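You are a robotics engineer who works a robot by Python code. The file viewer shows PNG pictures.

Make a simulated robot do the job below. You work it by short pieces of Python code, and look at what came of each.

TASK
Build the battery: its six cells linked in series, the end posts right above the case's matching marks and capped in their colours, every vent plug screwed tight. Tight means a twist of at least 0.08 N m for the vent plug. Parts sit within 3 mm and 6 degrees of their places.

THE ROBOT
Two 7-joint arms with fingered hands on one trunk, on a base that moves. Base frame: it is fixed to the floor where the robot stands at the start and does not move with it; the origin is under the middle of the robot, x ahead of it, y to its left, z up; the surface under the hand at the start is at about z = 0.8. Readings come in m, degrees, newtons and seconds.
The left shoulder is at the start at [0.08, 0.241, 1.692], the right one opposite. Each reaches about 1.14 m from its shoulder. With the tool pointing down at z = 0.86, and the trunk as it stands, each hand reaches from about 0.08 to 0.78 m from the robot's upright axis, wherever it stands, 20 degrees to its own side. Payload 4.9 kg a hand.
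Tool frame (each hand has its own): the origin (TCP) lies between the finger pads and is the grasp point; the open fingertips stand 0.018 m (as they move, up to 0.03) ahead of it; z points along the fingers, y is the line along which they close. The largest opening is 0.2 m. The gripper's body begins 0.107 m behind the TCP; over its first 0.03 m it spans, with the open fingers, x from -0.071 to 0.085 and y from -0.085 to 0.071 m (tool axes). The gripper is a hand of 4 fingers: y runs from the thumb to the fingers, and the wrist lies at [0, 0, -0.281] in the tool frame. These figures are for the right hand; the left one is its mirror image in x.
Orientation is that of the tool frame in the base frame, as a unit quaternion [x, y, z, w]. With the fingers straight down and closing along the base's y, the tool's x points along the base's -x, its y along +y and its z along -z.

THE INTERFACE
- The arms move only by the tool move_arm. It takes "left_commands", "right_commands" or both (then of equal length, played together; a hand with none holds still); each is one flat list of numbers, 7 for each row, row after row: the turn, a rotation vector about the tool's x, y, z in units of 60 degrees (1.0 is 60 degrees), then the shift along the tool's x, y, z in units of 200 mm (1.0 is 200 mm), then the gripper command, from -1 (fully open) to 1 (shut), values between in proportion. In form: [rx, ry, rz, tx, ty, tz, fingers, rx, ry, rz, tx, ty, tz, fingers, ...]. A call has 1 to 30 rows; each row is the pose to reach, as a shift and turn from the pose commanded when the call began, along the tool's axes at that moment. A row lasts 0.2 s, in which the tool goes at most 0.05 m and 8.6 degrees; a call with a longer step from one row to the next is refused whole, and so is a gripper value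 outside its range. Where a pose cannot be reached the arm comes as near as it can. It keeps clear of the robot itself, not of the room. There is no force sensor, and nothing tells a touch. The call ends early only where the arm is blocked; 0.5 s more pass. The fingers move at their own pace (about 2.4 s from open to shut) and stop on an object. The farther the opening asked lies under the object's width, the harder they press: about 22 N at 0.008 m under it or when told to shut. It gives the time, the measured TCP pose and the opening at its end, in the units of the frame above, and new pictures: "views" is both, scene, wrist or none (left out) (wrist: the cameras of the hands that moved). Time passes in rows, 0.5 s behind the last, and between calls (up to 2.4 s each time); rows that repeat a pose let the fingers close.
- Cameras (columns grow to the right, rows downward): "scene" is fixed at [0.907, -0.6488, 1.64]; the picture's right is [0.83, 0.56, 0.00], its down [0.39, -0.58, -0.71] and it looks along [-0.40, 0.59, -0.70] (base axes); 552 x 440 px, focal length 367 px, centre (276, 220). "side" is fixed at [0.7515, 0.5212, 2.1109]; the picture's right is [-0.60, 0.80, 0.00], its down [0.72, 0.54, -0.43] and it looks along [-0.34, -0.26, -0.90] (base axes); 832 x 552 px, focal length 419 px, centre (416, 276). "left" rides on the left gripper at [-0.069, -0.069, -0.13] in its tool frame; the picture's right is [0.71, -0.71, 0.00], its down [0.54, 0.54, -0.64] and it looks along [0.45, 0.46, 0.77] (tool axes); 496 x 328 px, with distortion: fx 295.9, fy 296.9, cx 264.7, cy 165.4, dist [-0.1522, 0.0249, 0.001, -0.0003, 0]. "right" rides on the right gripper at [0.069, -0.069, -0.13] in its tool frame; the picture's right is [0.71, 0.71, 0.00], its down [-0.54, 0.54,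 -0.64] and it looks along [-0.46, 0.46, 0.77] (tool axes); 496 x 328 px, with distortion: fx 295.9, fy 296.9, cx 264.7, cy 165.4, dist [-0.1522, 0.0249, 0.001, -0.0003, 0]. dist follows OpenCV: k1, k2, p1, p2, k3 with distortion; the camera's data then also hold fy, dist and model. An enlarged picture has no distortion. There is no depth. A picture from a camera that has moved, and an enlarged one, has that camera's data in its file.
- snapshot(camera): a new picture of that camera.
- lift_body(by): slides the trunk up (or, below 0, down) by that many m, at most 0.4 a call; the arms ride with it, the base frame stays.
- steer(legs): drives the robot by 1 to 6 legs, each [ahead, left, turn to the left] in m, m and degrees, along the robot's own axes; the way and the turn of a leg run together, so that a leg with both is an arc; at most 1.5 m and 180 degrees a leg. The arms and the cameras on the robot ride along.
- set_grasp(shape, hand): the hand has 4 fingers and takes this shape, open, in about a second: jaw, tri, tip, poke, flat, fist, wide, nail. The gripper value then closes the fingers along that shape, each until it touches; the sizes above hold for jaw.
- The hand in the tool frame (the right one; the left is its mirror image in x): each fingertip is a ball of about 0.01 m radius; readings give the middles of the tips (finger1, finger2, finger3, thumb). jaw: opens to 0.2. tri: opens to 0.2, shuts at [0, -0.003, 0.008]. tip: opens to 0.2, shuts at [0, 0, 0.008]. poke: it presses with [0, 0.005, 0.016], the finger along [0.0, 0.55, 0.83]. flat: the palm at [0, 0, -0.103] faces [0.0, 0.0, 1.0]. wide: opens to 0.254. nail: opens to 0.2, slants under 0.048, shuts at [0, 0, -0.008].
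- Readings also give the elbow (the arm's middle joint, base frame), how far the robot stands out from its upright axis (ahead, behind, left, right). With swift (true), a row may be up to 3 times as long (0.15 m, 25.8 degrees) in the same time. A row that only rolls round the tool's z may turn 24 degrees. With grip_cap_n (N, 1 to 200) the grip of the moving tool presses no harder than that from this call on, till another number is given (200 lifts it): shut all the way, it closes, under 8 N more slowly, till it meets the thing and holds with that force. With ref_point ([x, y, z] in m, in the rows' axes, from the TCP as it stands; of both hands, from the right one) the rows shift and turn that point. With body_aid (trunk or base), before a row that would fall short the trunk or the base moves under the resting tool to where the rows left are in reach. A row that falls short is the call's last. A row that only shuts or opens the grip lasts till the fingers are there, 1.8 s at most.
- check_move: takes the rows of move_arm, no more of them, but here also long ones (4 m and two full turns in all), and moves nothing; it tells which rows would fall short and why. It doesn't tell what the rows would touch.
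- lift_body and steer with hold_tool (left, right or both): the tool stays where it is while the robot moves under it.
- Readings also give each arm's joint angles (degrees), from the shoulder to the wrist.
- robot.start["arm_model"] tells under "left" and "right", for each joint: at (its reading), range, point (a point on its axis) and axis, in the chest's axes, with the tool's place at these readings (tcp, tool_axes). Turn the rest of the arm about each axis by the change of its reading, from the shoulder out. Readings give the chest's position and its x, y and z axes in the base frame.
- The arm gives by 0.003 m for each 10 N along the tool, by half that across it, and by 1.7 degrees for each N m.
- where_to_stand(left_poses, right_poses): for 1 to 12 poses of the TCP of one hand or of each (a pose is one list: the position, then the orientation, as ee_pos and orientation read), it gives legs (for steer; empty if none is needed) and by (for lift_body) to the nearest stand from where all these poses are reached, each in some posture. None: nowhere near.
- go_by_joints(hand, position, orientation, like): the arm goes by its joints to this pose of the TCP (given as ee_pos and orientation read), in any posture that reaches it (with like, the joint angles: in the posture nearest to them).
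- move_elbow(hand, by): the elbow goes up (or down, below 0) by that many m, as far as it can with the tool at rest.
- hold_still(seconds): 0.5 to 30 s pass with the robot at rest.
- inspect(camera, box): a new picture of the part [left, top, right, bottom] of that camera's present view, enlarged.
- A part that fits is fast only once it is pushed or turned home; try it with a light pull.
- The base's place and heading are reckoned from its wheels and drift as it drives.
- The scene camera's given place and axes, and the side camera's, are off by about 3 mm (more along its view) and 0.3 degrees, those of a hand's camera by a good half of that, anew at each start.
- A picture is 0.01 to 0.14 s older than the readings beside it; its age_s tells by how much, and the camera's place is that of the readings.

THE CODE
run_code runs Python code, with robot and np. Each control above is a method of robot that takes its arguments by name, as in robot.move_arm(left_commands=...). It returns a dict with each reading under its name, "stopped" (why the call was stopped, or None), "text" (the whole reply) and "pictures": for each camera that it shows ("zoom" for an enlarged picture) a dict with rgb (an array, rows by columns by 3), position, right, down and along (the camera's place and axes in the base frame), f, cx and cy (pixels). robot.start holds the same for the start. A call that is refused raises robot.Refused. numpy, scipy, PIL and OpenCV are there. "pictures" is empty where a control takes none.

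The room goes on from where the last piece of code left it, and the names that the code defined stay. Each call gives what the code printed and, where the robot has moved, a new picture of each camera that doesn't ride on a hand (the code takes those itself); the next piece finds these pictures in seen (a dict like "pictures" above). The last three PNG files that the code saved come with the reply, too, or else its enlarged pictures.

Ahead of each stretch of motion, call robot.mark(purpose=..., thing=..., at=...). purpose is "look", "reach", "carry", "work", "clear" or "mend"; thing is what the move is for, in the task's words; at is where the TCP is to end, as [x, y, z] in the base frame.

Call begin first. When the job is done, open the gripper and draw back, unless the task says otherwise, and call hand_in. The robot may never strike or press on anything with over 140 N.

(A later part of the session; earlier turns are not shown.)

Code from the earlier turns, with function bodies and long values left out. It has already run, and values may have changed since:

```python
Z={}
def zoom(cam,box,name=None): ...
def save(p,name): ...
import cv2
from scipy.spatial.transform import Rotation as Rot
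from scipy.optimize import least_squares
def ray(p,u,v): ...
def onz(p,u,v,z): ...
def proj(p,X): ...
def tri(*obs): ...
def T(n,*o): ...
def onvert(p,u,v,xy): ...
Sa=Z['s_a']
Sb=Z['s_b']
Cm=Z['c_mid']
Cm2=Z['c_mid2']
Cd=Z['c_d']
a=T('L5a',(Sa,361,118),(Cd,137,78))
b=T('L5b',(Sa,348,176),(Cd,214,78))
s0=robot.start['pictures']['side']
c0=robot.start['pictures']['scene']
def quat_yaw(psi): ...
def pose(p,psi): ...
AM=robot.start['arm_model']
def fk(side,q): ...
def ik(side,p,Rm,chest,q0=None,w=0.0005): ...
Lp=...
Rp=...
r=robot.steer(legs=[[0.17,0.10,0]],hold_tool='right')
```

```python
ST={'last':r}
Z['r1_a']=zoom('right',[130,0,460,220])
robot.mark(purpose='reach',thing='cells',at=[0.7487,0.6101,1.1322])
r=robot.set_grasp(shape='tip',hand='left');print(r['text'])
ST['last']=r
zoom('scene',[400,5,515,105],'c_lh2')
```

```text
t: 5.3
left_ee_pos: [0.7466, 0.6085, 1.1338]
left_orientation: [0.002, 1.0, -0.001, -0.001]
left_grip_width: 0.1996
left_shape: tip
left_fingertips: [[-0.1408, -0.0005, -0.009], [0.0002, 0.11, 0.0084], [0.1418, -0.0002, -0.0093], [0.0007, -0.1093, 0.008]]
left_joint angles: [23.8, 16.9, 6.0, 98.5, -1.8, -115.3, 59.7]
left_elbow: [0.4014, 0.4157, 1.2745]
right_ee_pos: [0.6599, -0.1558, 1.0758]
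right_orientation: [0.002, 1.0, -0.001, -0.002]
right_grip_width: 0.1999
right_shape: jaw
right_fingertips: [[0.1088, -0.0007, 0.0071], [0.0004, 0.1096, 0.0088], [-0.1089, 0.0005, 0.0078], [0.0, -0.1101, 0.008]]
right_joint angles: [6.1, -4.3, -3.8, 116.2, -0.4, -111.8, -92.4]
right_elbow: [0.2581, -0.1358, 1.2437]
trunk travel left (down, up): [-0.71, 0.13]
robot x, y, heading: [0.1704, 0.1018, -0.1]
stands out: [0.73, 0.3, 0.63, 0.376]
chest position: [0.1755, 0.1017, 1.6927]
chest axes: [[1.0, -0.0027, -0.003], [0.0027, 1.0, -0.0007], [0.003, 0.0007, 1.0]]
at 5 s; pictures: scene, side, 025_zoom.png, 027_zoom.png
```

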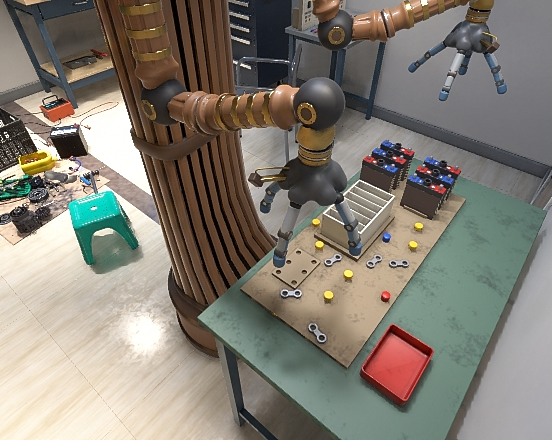

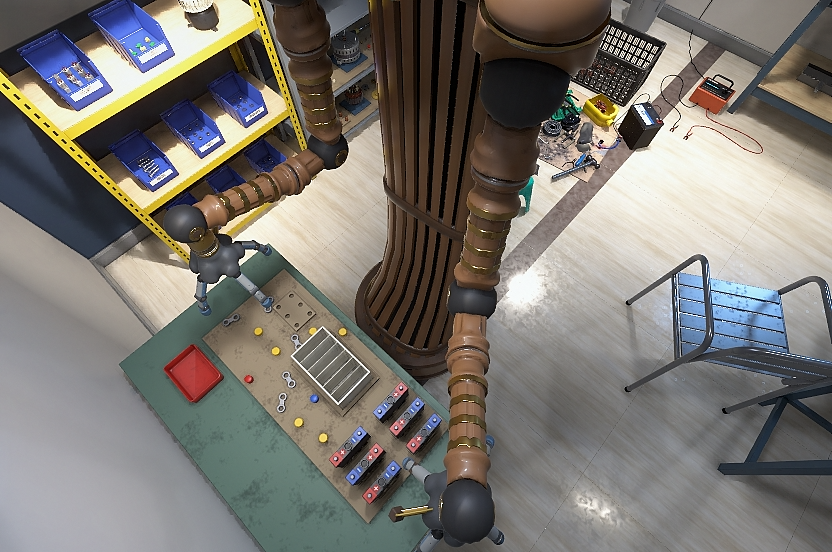

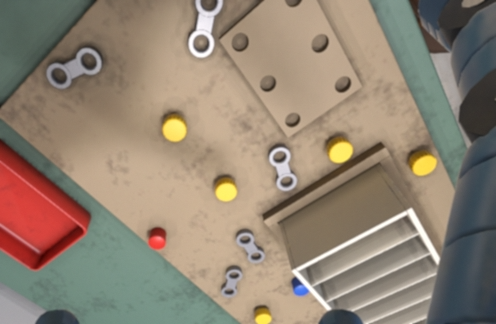

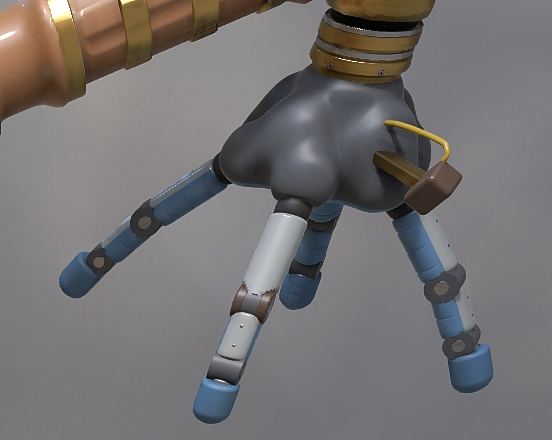

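```python
from scipy.spatial.transform import Slerp
def meas(r,side): return np.array(r[side+'_ee_pos'],float),Rot.from_quat(r[side+'_orientation'])
def Rt(psi,tilt=0):
    # tool y at base angle psi, z down, then tilted about tool y
    return quat_yaw(psi)*Rot.from_rotvec([0,np.radians(tilt),0])
def yaw_of(R):
    y=R.apply([0,1,0]);return np.degrees(np.arctan2(y[1],y[0]))
def g_of(w): return float(np.clip(1-w/0.1,-1,1))
CMD={}
for s in ['left','right']:
    p,R=meas(ST['last'],s);CMD[s]=dict(p=p,R=R,w=0.2)
LOG=[]
def rows_from(side,poses):
    p0,R0=CMD[side]['p'],CMD[side]['R'];out=[];prev=np.zeros(3)
    for p,R,w in poses:
        rv=(R0.inv()*R).as_rotvec();n=np.linalg.norm(rv)
        if n>1e-6:
            c=[rv*(1+k*2*np.pi/n) for k in (-2,-1,0,1)];rv=min(c,key=lambda x:np.linalg.norm(x-prev))
        prev=rv
        out+=list(np.degrees(rv)/60)+list(R0.inv().apply(p-p0)/0.2)+[g_of(w)]
    return [float(x) for x in out]
def path(side,wps,vmax=0.04,amax=7.5,blend=0.03,ease=True,start=None,wrate=0.016):
    """wps: list of (p,R,w); rounded corners, eased ends"""
    c=CMD[side] if start is None else start
    W=[(c['p'],c['R'],c['w'])]+[(np.array(p,float),R,w) for p,R,w in wps]
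    P=[];Q=[];G=[];
    for (p0,R0,w0),(p1,R1,w1) in zip(W[:-1],W[1:]):
        rv=(R0.inv()*R1).as_rotvec()
        n=max(np.linalg.norm(p1-p0)/vmax,np.degrees(np.linalg.norm(rv))/amax,abs(w1-w0)/wrate,1e-3)
        k=max(1,int(round(n*20)))
        for t in np.arange(k)/k:
            P.append(p0+(p1-p0)*t);Q.append((R0*Rot.from_rotvec(rv*t)).as_quat());G.append(w0+(w1-w0)*t)
    P.append(W[-1][0]);Q.append(W[-1][1].as_quat());G.append(W[-1][2])
    Q=np.array(Q)
    for i in range(1,len(Q)):
        if Q[i]@Q[i-1]<0:Q[i]*=-1
    A=np.c_[np.array(P),Q,np.array(G)]
    k=max(1,int(round(blend/vmax*20*2))) if ease else 1
    A=np.r_[np.repeat(A[:1],k,0),A,np.repeat(A[-1:],k,0)]
    ker=np.ones(k)/k
    A=np.array([np.convolve(A[:,j],ker,'valid') for j in range(8)]).T
    n=int(np.ceil((len(A)-1)/20));idx=np.linspace(0,len(A)-1,n+1)[1:]
    out=[]
    for t in idx:
        i=int(min(np.floor(t),len(A)-2));a=A[i]+(A[i+1]-A[i])*(t-i)
        out.append((a[:3],Rot.from_quat(a[3:7]),float(a[7])))
    out[-1]=W[-1]
    return out
def play(left=None,right=None,check=True,**kw):
    n=max(len(x) for x in (left,right) if x);r=None
    seq={s:(x+[x[-1]]*(n-len(x))) for s,x in (('left',left),('right',right)) if x}
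    for i in range(0,n,30):
        a={s+'_commands':rows_from(s,x[i:i+30]) for s,x in seq.items()}
        r=robot.move_arm(**a,**kw);ST['last']=r
        for s,x in seq.items():
            p,R,w=x[i:i+30][-1];CMD[s]=dict(p=np.array(p),R=R,w=w)
            pm,Rm=meas(r,s)
            e=np.degrees((Rm*R.inv()).as_rotvec())
            LOG.append((r['t'],s,np.array(p),pm,e,r[s+'_grip_width']))
            print(f"t={r['t']} {s} rows={len(x[i:i+30])} pos={pm} err_mm={np.round((pm-p)*1000,1)} rot_err={np.round(e,2)} w={r[s+'_grip_width']} j={r[s+'_joint angles']}")
        if r['stopped']:
            print('STOPPED',r['stopped']);print(r['text']);raise RuntimeError('stopped')
    return r
def chk(side,poses):
    return robot.check_move(**{side+'_commands':rows_from(side,poses[:30])})['text']
pl=path('right',[([0.53,0.03,1.02],Rt(90),0.2)])
print(len(pl),chk('right',pl))
```

```text
8 every row is in reach
right fingertips at the last pose, as now bent (base frame): [[0.419, 0.03, 1.013], [0.528, 0.139, 1.013], [0.637, 0.03, 1.013], [0.528, -0.08, 1.013]]
at 5 s; pictures: scene, side
```

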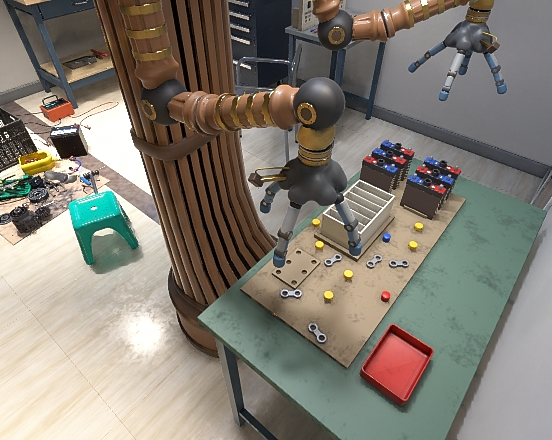

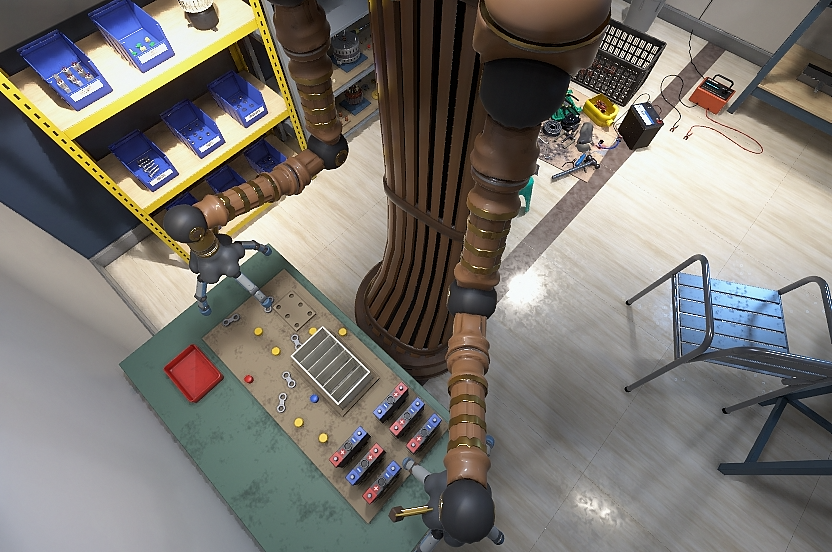

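```python
def mosaic(cam,box,k=4):
    """one large undistorted picture from several enlarged ones"""
    W,H={'scene':(552,440),'side':(832,552)}.get(cam,(496,328))
    tw,th=int(W/k),int(H/k)
    nx=max(1,int(np.ceil((box[2]-box[0]-tw)/(tw*0.85)))+1);ny=max(1,int(np.ceil((box[3]-box[1]-th)/(th*0.85)))+1)
    ts=[]
    for x in np.linspace(box[0],max(box[0],box[2]-tw),nx):
        for y in np.linspace(box[1],max(box[1],box[3]-th),ny):
            ts.append(zoom(cam,[x,y,min(x+tw,W),min(y+th,H)]))
    f=float(np.median([t['f'] for t in ts]))
    ext=np.array([[-t['cx']/t['f'],-t['cy']/t['f'],(W-1-t['cx'])/t['f'],(H-1-t['cy'])/t['f']] for t in ts])*f
    x0,y0=ext[:,0].min(),ext[:,1].min();w=int(ext[:,2].max()-x0)+1;h=int(ext[:,3].max()-y0)+1
    acc=np.zeros((h,w,3));ws=np.zeros((h,w))
    for t in ts:
        s=f/t['f'];M=np.array([[s,0,-x0-s*t['cx']],[0,s,-y0-s*t['cy']]])
        wt=np.outer(np.minimum(np.arange(H)+1,H-np.arange(H)),np.minimum(np.arange(W)+1,W-np.arange(W))).astype(float)
        a=cv2.warpAffine(wt,M,(w,h));acc+=cv2.warpAffine(np.asarray(t['rgb']).astype(float),M,(w,h),borderMode=cv2.BORDER_REPLICATE)*a[...,None];ws+=a
    p={k_:v for k_,v in ts[0].items() if k_ not in('rgb','fy','dist','model')}
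    p.update(rgb=(acc/np.maximum(ws,1e-6)[...,None]).astype(np.uint8),f=f,cx=-x0,cy=-y0,cam=cam)
    p['spread']=np.ptp(np.array([t['position'] for t in ts]),axis=0)
    if cam in('left','right'): p['tool']=meas(ST['last'],cam)
    return p
import time
t0=time.time()
Z['R1']=mosaic('right',[140,0,450,230],4);print(Z['R1']['rgb'].shape,Z['R1']['spread'],Z['R1']['position'],time.time()-t0)
Z['R1']['read']=ST['last']
Z['c_t1']=mosaic('scene',[250,180,380,280],6);Z['c_t1']['read']=ST['last']
Z['c_t1L']=mosaic('scene',[400,40,515,105],6);Z['c_t1L']['read']=ST['last']
Z['s_t1']=mosaic('side',[185,235,290,325],6);Z['s_t1']['read']=ST['last']
save(Z['R1'],'R1.png')
robot.mark(purpose='look',thing="case's marks",at=[0.53,0.03,1.02])
r=play(right=pl,views='wrist')
save(r['pictures']['right'],'r.png')
Z['R2']=mosaic('right',[170,40,420,260],4);Z['R2']['read']=r
save(Z['R2'],'R2.png')
```

```text
(940, 1294, 3) [0. 0. 0.] [ 0.5913 -0.2219  1.2068] 7.950460433959961
t=8.0 right rows=8 pos=[0.5267 0.0303 1.0222] err_mm=[-3.3  0.3  2.2] rot_err=[-0.11  0.23 -0.23] w=0.1999 j=[-5.0, -18.1, -20.2, 119.5, -6.3, -102.4, -67.0]
at 8 s; pictures: scene, side, R1.png, r.png, R2.png
```

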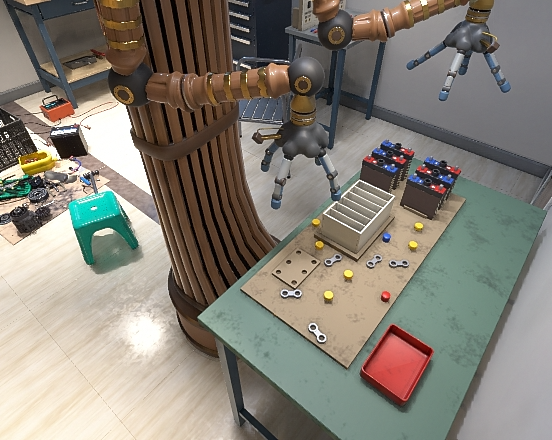

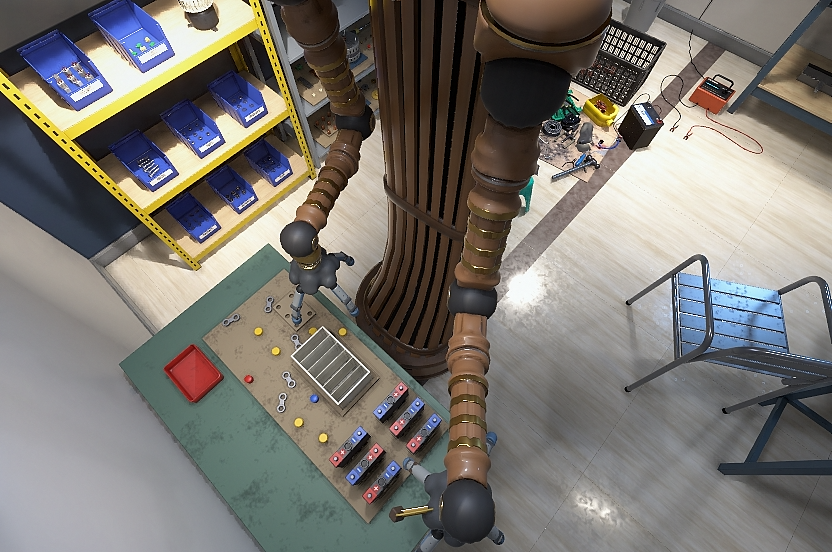

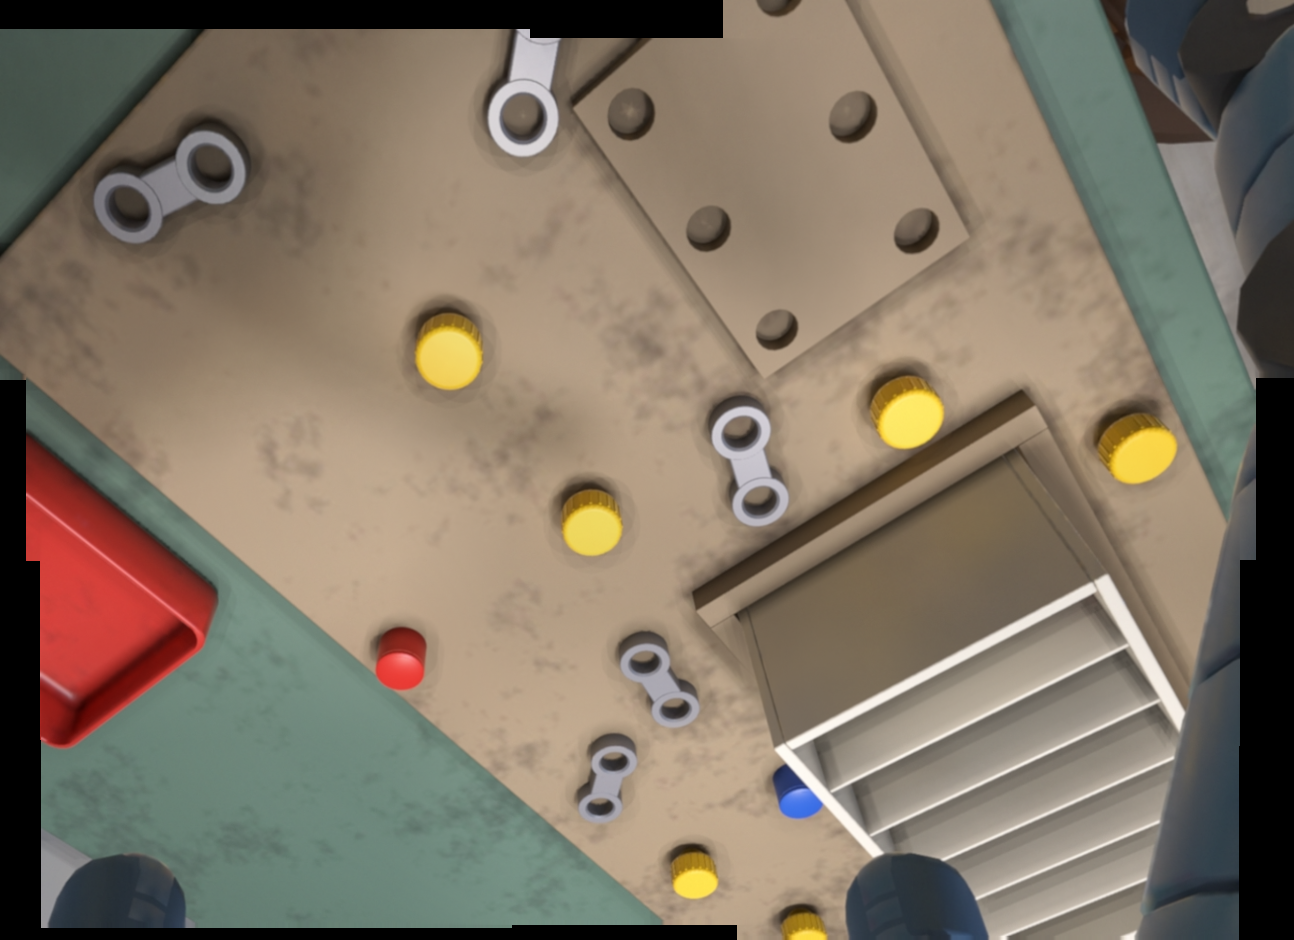

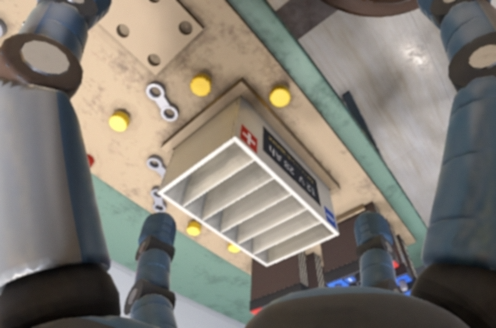

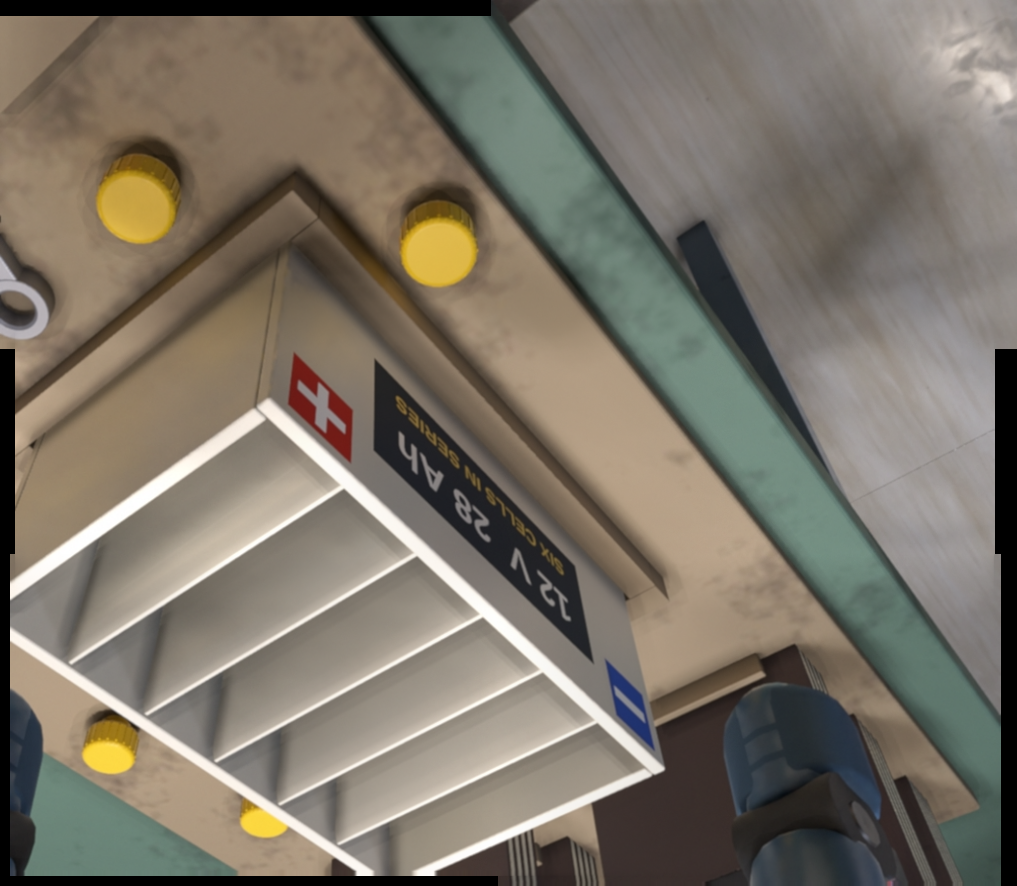

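```python
print(ST['last']['text'])
for i in range(2):
    q=robot.snapshot(camera='right');print(q['text'],q.keys());print({k:v for k,v in q['pictures']['right'].items() if k!='rgb'})
print({k:v for k,v in ST['last']['pictures']['right'].items() if k!='rgb'})
print(Z['R2']['position'],Z['R2']['spread'])
print(robot.check_move(right_commands=[0,0,0,0,0,0,-1])['text'])
```

```text
t: 8.0
left_ee_pos: [0.7466, 0.6088, 1.1336]
left_orientation: [0.002, 1.0, -0.001, -0.001]
left_grip_width: 0.1998
left_shape: tip
left_fingertips: [[-0.1463, -0.0005, -0.0132], [0.0002, 0.11, 0.0084], [0.1461, -0.0004, -0.0125], [0.0007, -0.1093, 0.008]]
left_joint angles: [23.7, 17.0, 5.9, 98.4, -1.9, -115.2, 59.8]
left_elbow: [0.4056, 0.4172, 1.2777]
right_ee_pos: [0.5267, 0.0303, 1.0222]
right_orientation: [0.002, 1.0, -0.001, -0.002]
right_grip_width: 0.1999
right_shape: jaw
right_fingertips: [[0.1088, -0.0007, 0.0071], [0.0004, 0.1096, 0.0088], [-0.1089, 0.0005, 0.0078], [0.0, -0.1101, 0.008]]
right_joint angles: [-5.0, -18.1, -20.2, 119.5, -6.3, -102.4, -67.0]
right_elbow: [0.1469, -0.1331, 1.2546]
right joints allow a turn about the tool's z of: [60.0, -110.0]
trunk travel left (down, up): [-0.71, 0.13]
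robot x, y, heading: [0.1704, 0.1018, -0.1]
stands out: [0.735, 0.3, 0.631, 0.324]
chest position: [0.1748, 0.1033, 1.6915]
chest axes: [[1.0, -0.0027, -0.0024], [0.0027, 1.0, -0.0012], [0.0024, 0.0012, 1.0]]
taken dict_keys(['stopped', 'text', 'taken', 'pictures'])
{'position': array([ 0.4588, -0.0379,  1.1534]), 'right': array([-0.7051,  0.7091, -0.0008]), 'down': array([0.5446, 0.5421, 0.6399]), 'along': array([ 0.4542,  0.4508, -0.7685]), 'f': 295.9, 'cx': 264.7, 'cy': 165.4, 'fy': 296.9, 'dist': array([-0.1522,  0.0249,  0.001 , -0.0003,  0.    ]), 'model': 'radial', 'age_s': 0.127}
taken dict_keys(['stopped', 'text', 'taken', 'pictures'])
{'position': array([ 0.4588, -0.0379,  1.1534]), 'right': array([-0.7051,  0.7091, -0.0008]), 'down': array([0.5446, 0.5421, 0.6399]), 'along': array([ 0.4542,  0.4508, -0.7685]), 'f': 295.9, 'cx': 264.7, 'cy': 165.4, 'fy': 296.9, 'dist': array([-0.1522,  0.0249,  0.001 , -0.0003,  0.    ]), 'model': 'radial', 'age_s': 0.127}
{'position': array([ 0.4588, -0.0379,  1.1534]), 'right': array([-0.7051,  0.7091, -0.0008]), 'down': array([0.5446, 0.5421, 0.6399]), 'along': array([ 0.4542,  0.4508, -0.7685]), 'f': 295.9, 'cx': 264.7, 'cy': 165.4, 'fy': 296.9, 'dist': array([-0.1522,  0.0249,  0.001 , -0.0003,  0.    ]), 'model': 'radial', 'age_s': 0.127}
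[ 0.4588 -0.0379  1.1534] [0. 0. 0.]
every row is in reach
right fingertips at the last pose, as now bent (base frame): [[0.419, 0.03, 1.013], [0.528, 0.139, 1.013], [0.637, 0.03, 1.013], [0.528, -0.08, 1.013]]
at 8 s; pictures: scene, side
```

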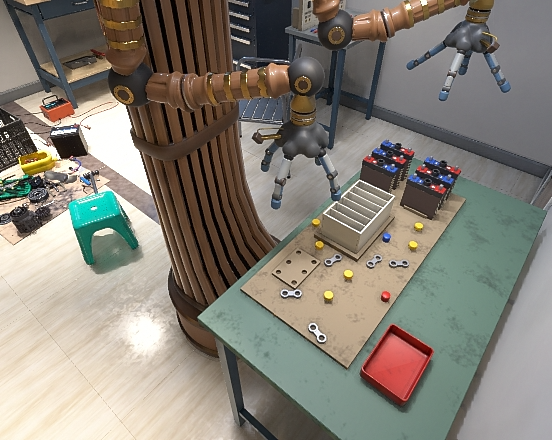

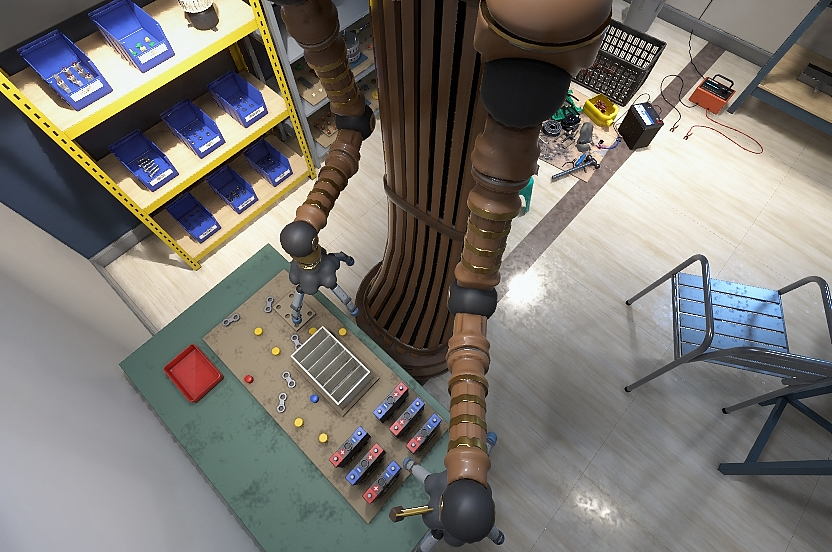

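```python
Z['S']=mosaic('side',[200,245,455,525],6);Z['C']=mosaic('scene',[238,135,470,368],6)
Z['S']['read']=Z['C']['read']=ST['last']
print(Z['S']['rgb'].shape,Z['C']['rgb'].shape,Z['S']['f'],Z['C']['f'])
save(Z['S'],'S.png');save(Z['C'],'C.png')
```

```text
(1680, 1534, 3) (1400, 1392, 3) 2512.8 2204.4
at 8 s; pictures: S.png, C.png
```

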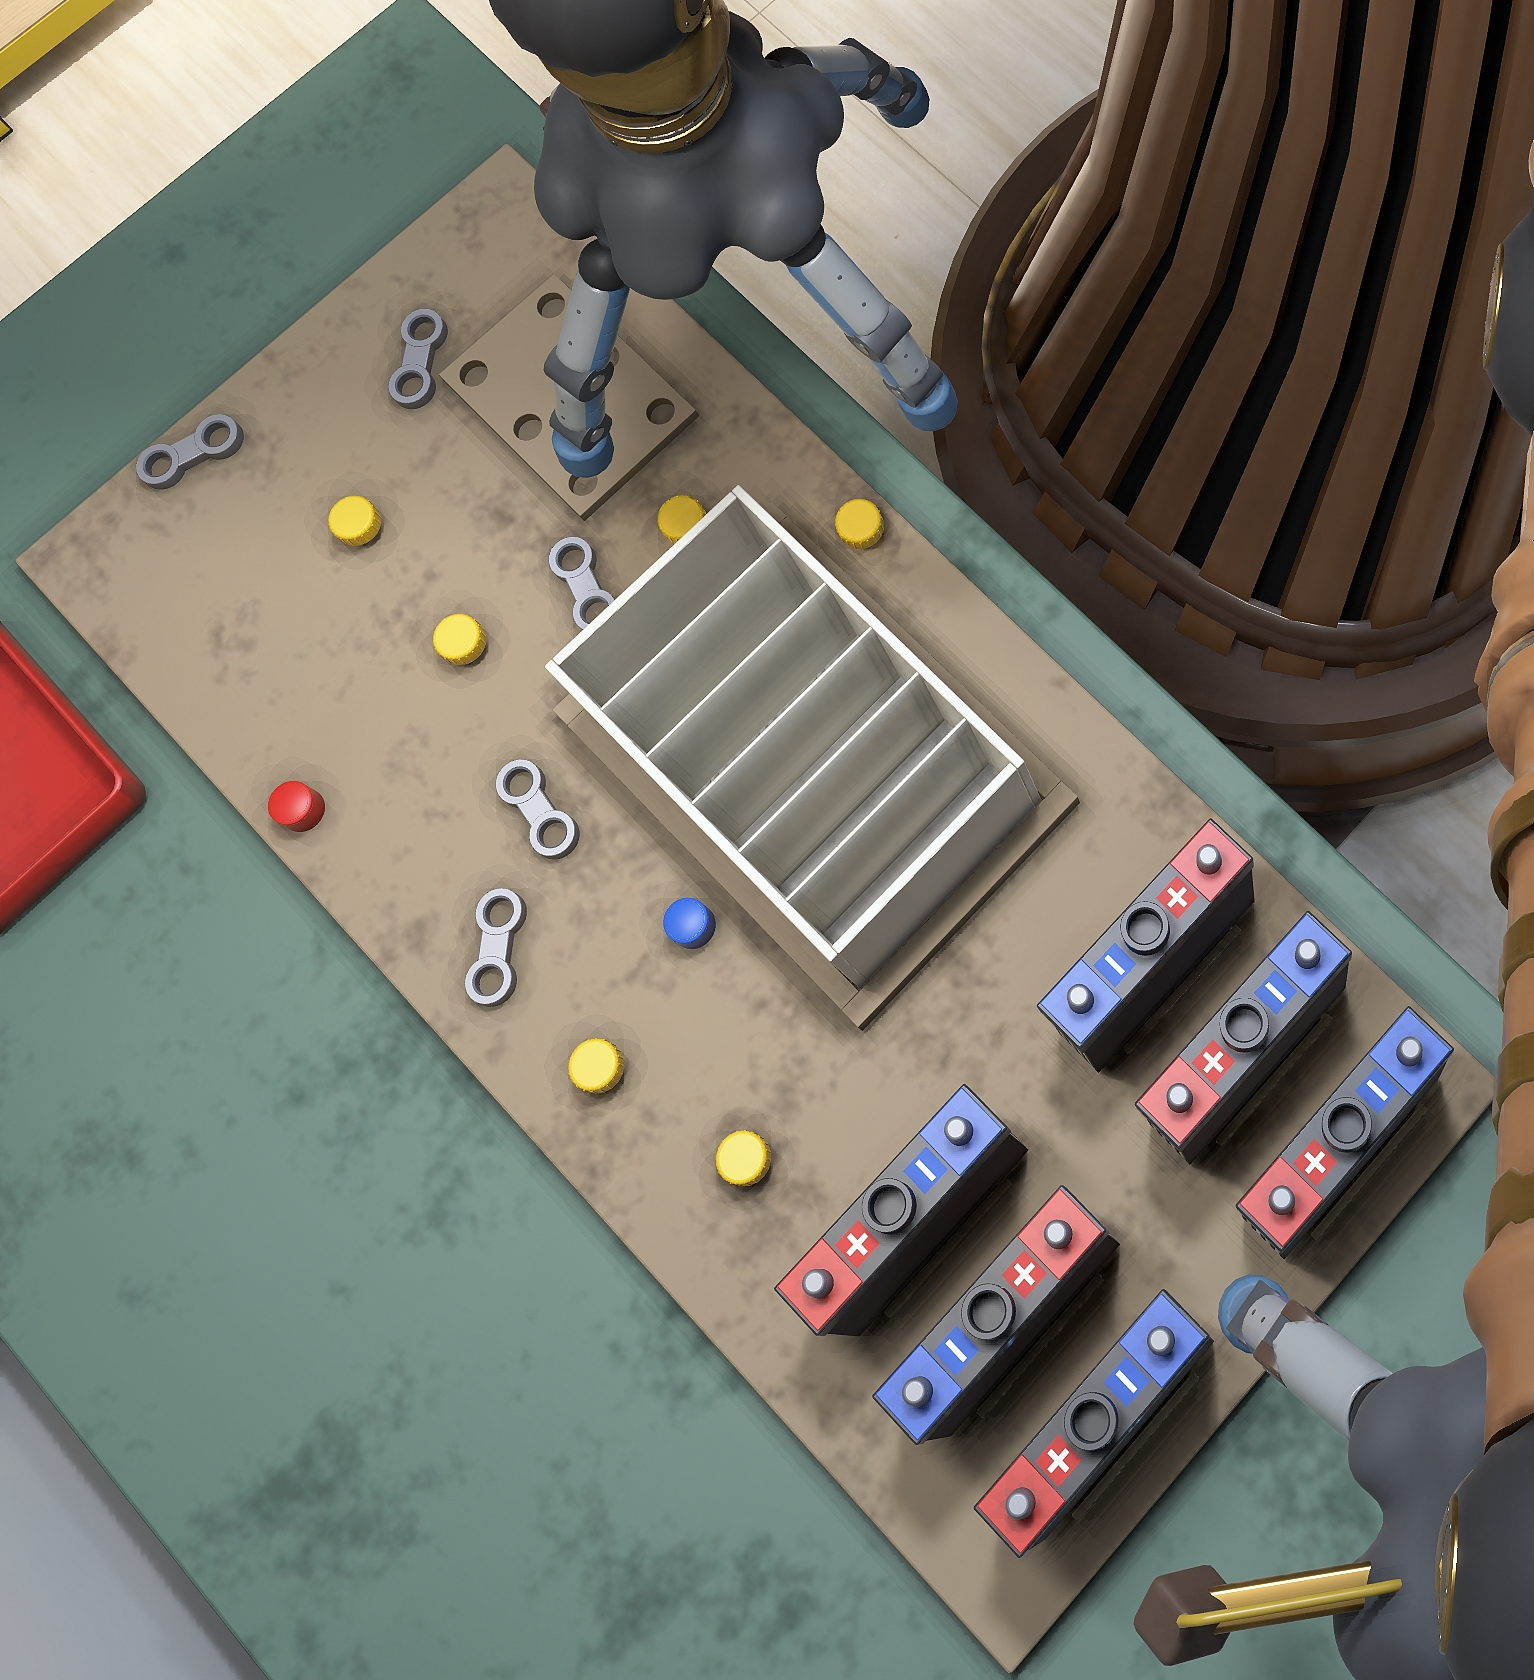

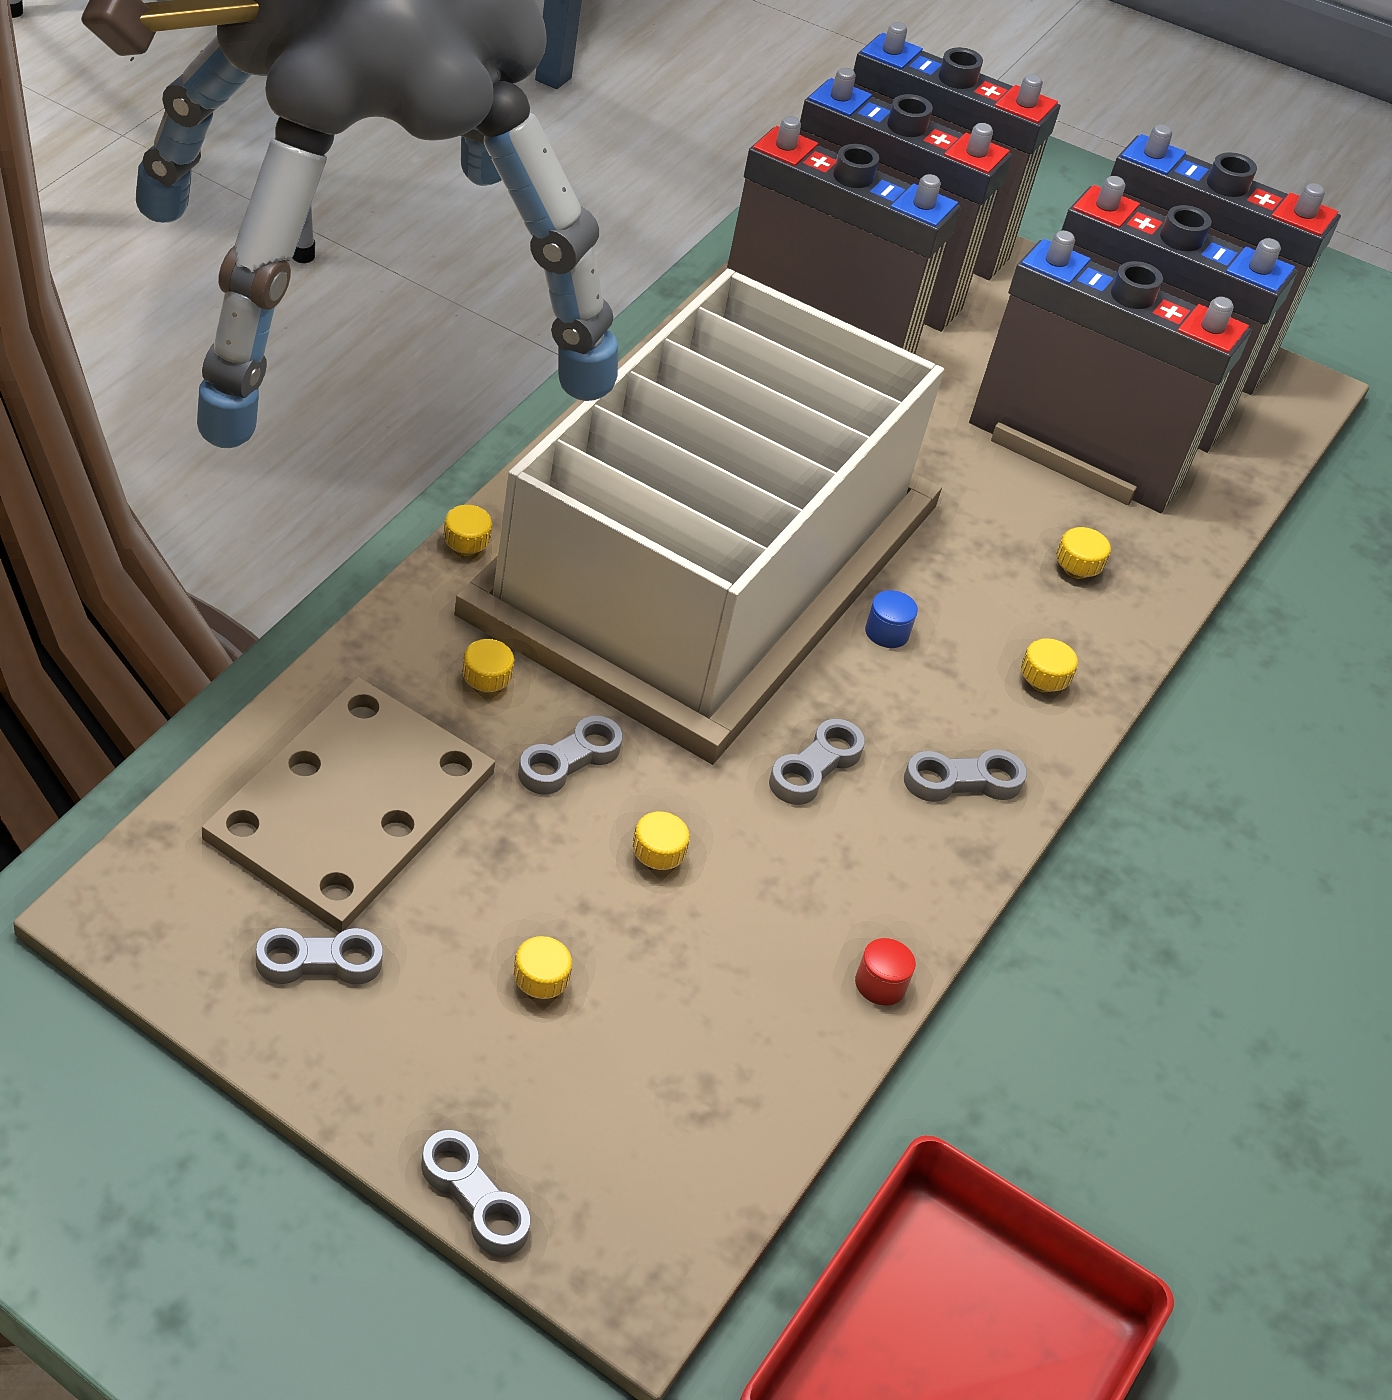

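```python
def true_cmd(side,n=10):
    """the commanded TCP as check_move reports it (mean of the four tips, 1 mm steps averaged over small shifts)"""
    import re,ast
    ft=np.array(ST['last'][side+'_fingertips']);R=CMD[side]['R'];out=[]
    rng=np.random.default_rng(0)
    for i in range(n):
        d=rng.uniform(-0.002,0.002,3)
        t=robot.check_move(**{side+'_commands':[0,0,0,*map(float,d/0.2),g_of(CMD[side]['w'])]})['text']
        m=re.search(r'\[\[.*\]\]',t);tips=np.array(ast.literal_eval(m.group(0)))
        out.append(tips-R.apply(d))
    tips=np.mean(out,0)
    Rf,_=Rot.align_vectors(tips-tips.mean(0),ft-ft.mean(0))
    return tips.mean(0)-Rf.apply(ft.mean(0)),Rf
for s in ['left','right']:
    p,R=true_cmd(s);print(s,p,CMD[s]['p'],np.degrees((R*CMD[s]['R'].inv()).as_rotvec()))
pl=path('left',[([0.81,0.40,0.99],Rt(-6,-5.5),0.14)])
print(len(pl),chk('left',pl))
```

```text
left [0.7463 0.6086 1.1337] [0.7466 0.6085 1.1338] [0.1022 0.1458 0.1224]
right [0.5284 0.0296 1.0208] [0.53 0.03 1.02] [ 0.2078 -0.367  -0.1303]
15 every row is in reach
left fingertips at the last pose, as now bent (base frame): [[0.795, 0.257, 1.016], [0.919, 0.388, 0.982], [0.825, 0.546, 0.989], [0.7, 0.411, 0.982]]
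at 8 s; pictures: scene, side
```

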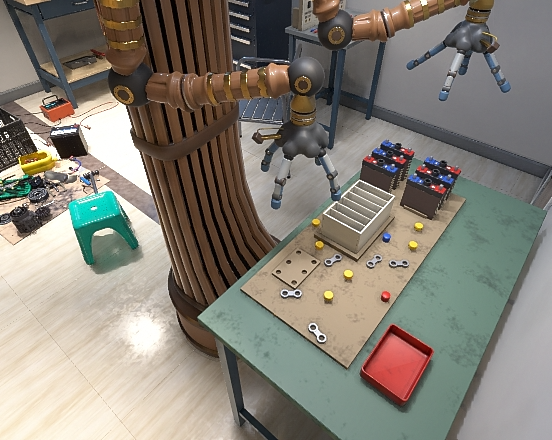

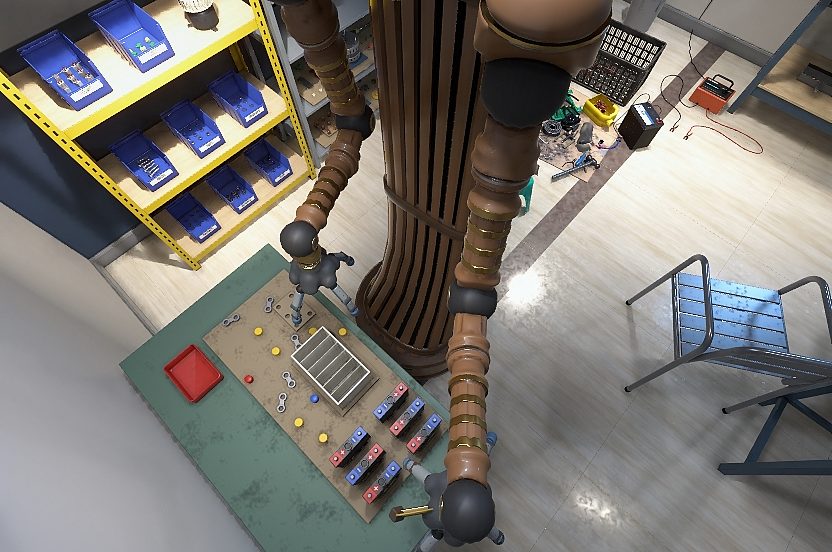

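```python
for s in ['left','right']:
    p,R=true_cmd(s,24);CMD[s]['p']=p;CMD[s]['R']=R;print(s,p,R.as_quat())
Z['R2']['cmd']=dict(CMD['right'])
pl=path('left',[([0.81,0.40,0.99],Rt(-6,-5.5),0.14)])
robot.mark(purpose='reach',thing='cell',at=[0.81,0.40,0.99])
r=play(left=pl,views='wrist')
print(r['text'])
save(r['pictures']['left'],'l.png')
Z['L1']=mosaic('left',[130,20,420,260],4);Z['L1']['read']=r;Z['L1']['cmd']=dict(CMD['left'])
save(Z['L1'],'L1.png')
Z['C2']=mosaic('scene',[370,95,480,200],6);Z['C2']['read']=r;save(Z['C2'],'C2.png')
```

```text
left [0.7462 0.6085 1.1337] [ 0.0008  1.      0.0002 -0.0019]
right [0.5283 0.0295 1.0209] [0.0011 1.     0.0022 0.0036]
t=11.9 left rows=15 pos=[0.8103 0.3992 0.9897] err_mm=[ 0.3 -0.8 -0.3] rot_err=[-0.19 -0.1   0.24] w=0.1411 j=[17.2, 14.3, -10.7, 82.1, 8.2, -97.0, -11.7]
t: 11.9
left_ee_pos: [0.8103, 0.3992, 0.9897]
left_orientation: [0.741, 0.67, -0.036, 0.034]
left_grip_width: 0.1411
left_shape: tip
left_fingertips: [[-0.1435, -0.0003, -0.0108], [0.0002, 0.0798, 0.0076], [0.1445, 0.0002, -0.0113], [0.0001, -0.0795, 0.0087]]
left_joint angles: [17.2, 14.3, -10.7, 82.1, 8.2, -97.0, -11.7]
left_elbow: [0.3986, 0.377, 1.2723]
right_ee_pos: [0.5267, 0.0299, 1.0221]
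right_orientation: [0.002, 1.0, -0.001, -0.002]
right_grip_width: 0.1999
right_shape: jaw
right_fingertips: [[0.1088, -0.0007, 0.0071], [0.0004, 0.1096, 0.0088], [-0.1089, 0.0005, 0.0078], [0.0, -0.1101, 0.008]]
right_joint angles: [-5.1, -18.1, -20.2, 119.5, -6.4, -102.4, -67.0]
right_elbow: [0.1469, -0.1331, 1.2546]
left joints allow a turn about the tool's z of: [170.0, -190.0]
trunk travel left (down, up): [-0.71, 0.13]
robot x, y, heading: [0.1704, 0.1018, -0.1]
stands out: [0.748, 0.3, 0.458, 0.325]
chest position: [0.1749, 0.1012, 1.693]
chest axes: [[1.0, -0.0028, -0.0025], [0.0028, 1.0, -0.0006], [0.0025, 0.0006, 1.0]]
at 12 s; pictures: scene, side, l.png, L1.png, C2.png
```

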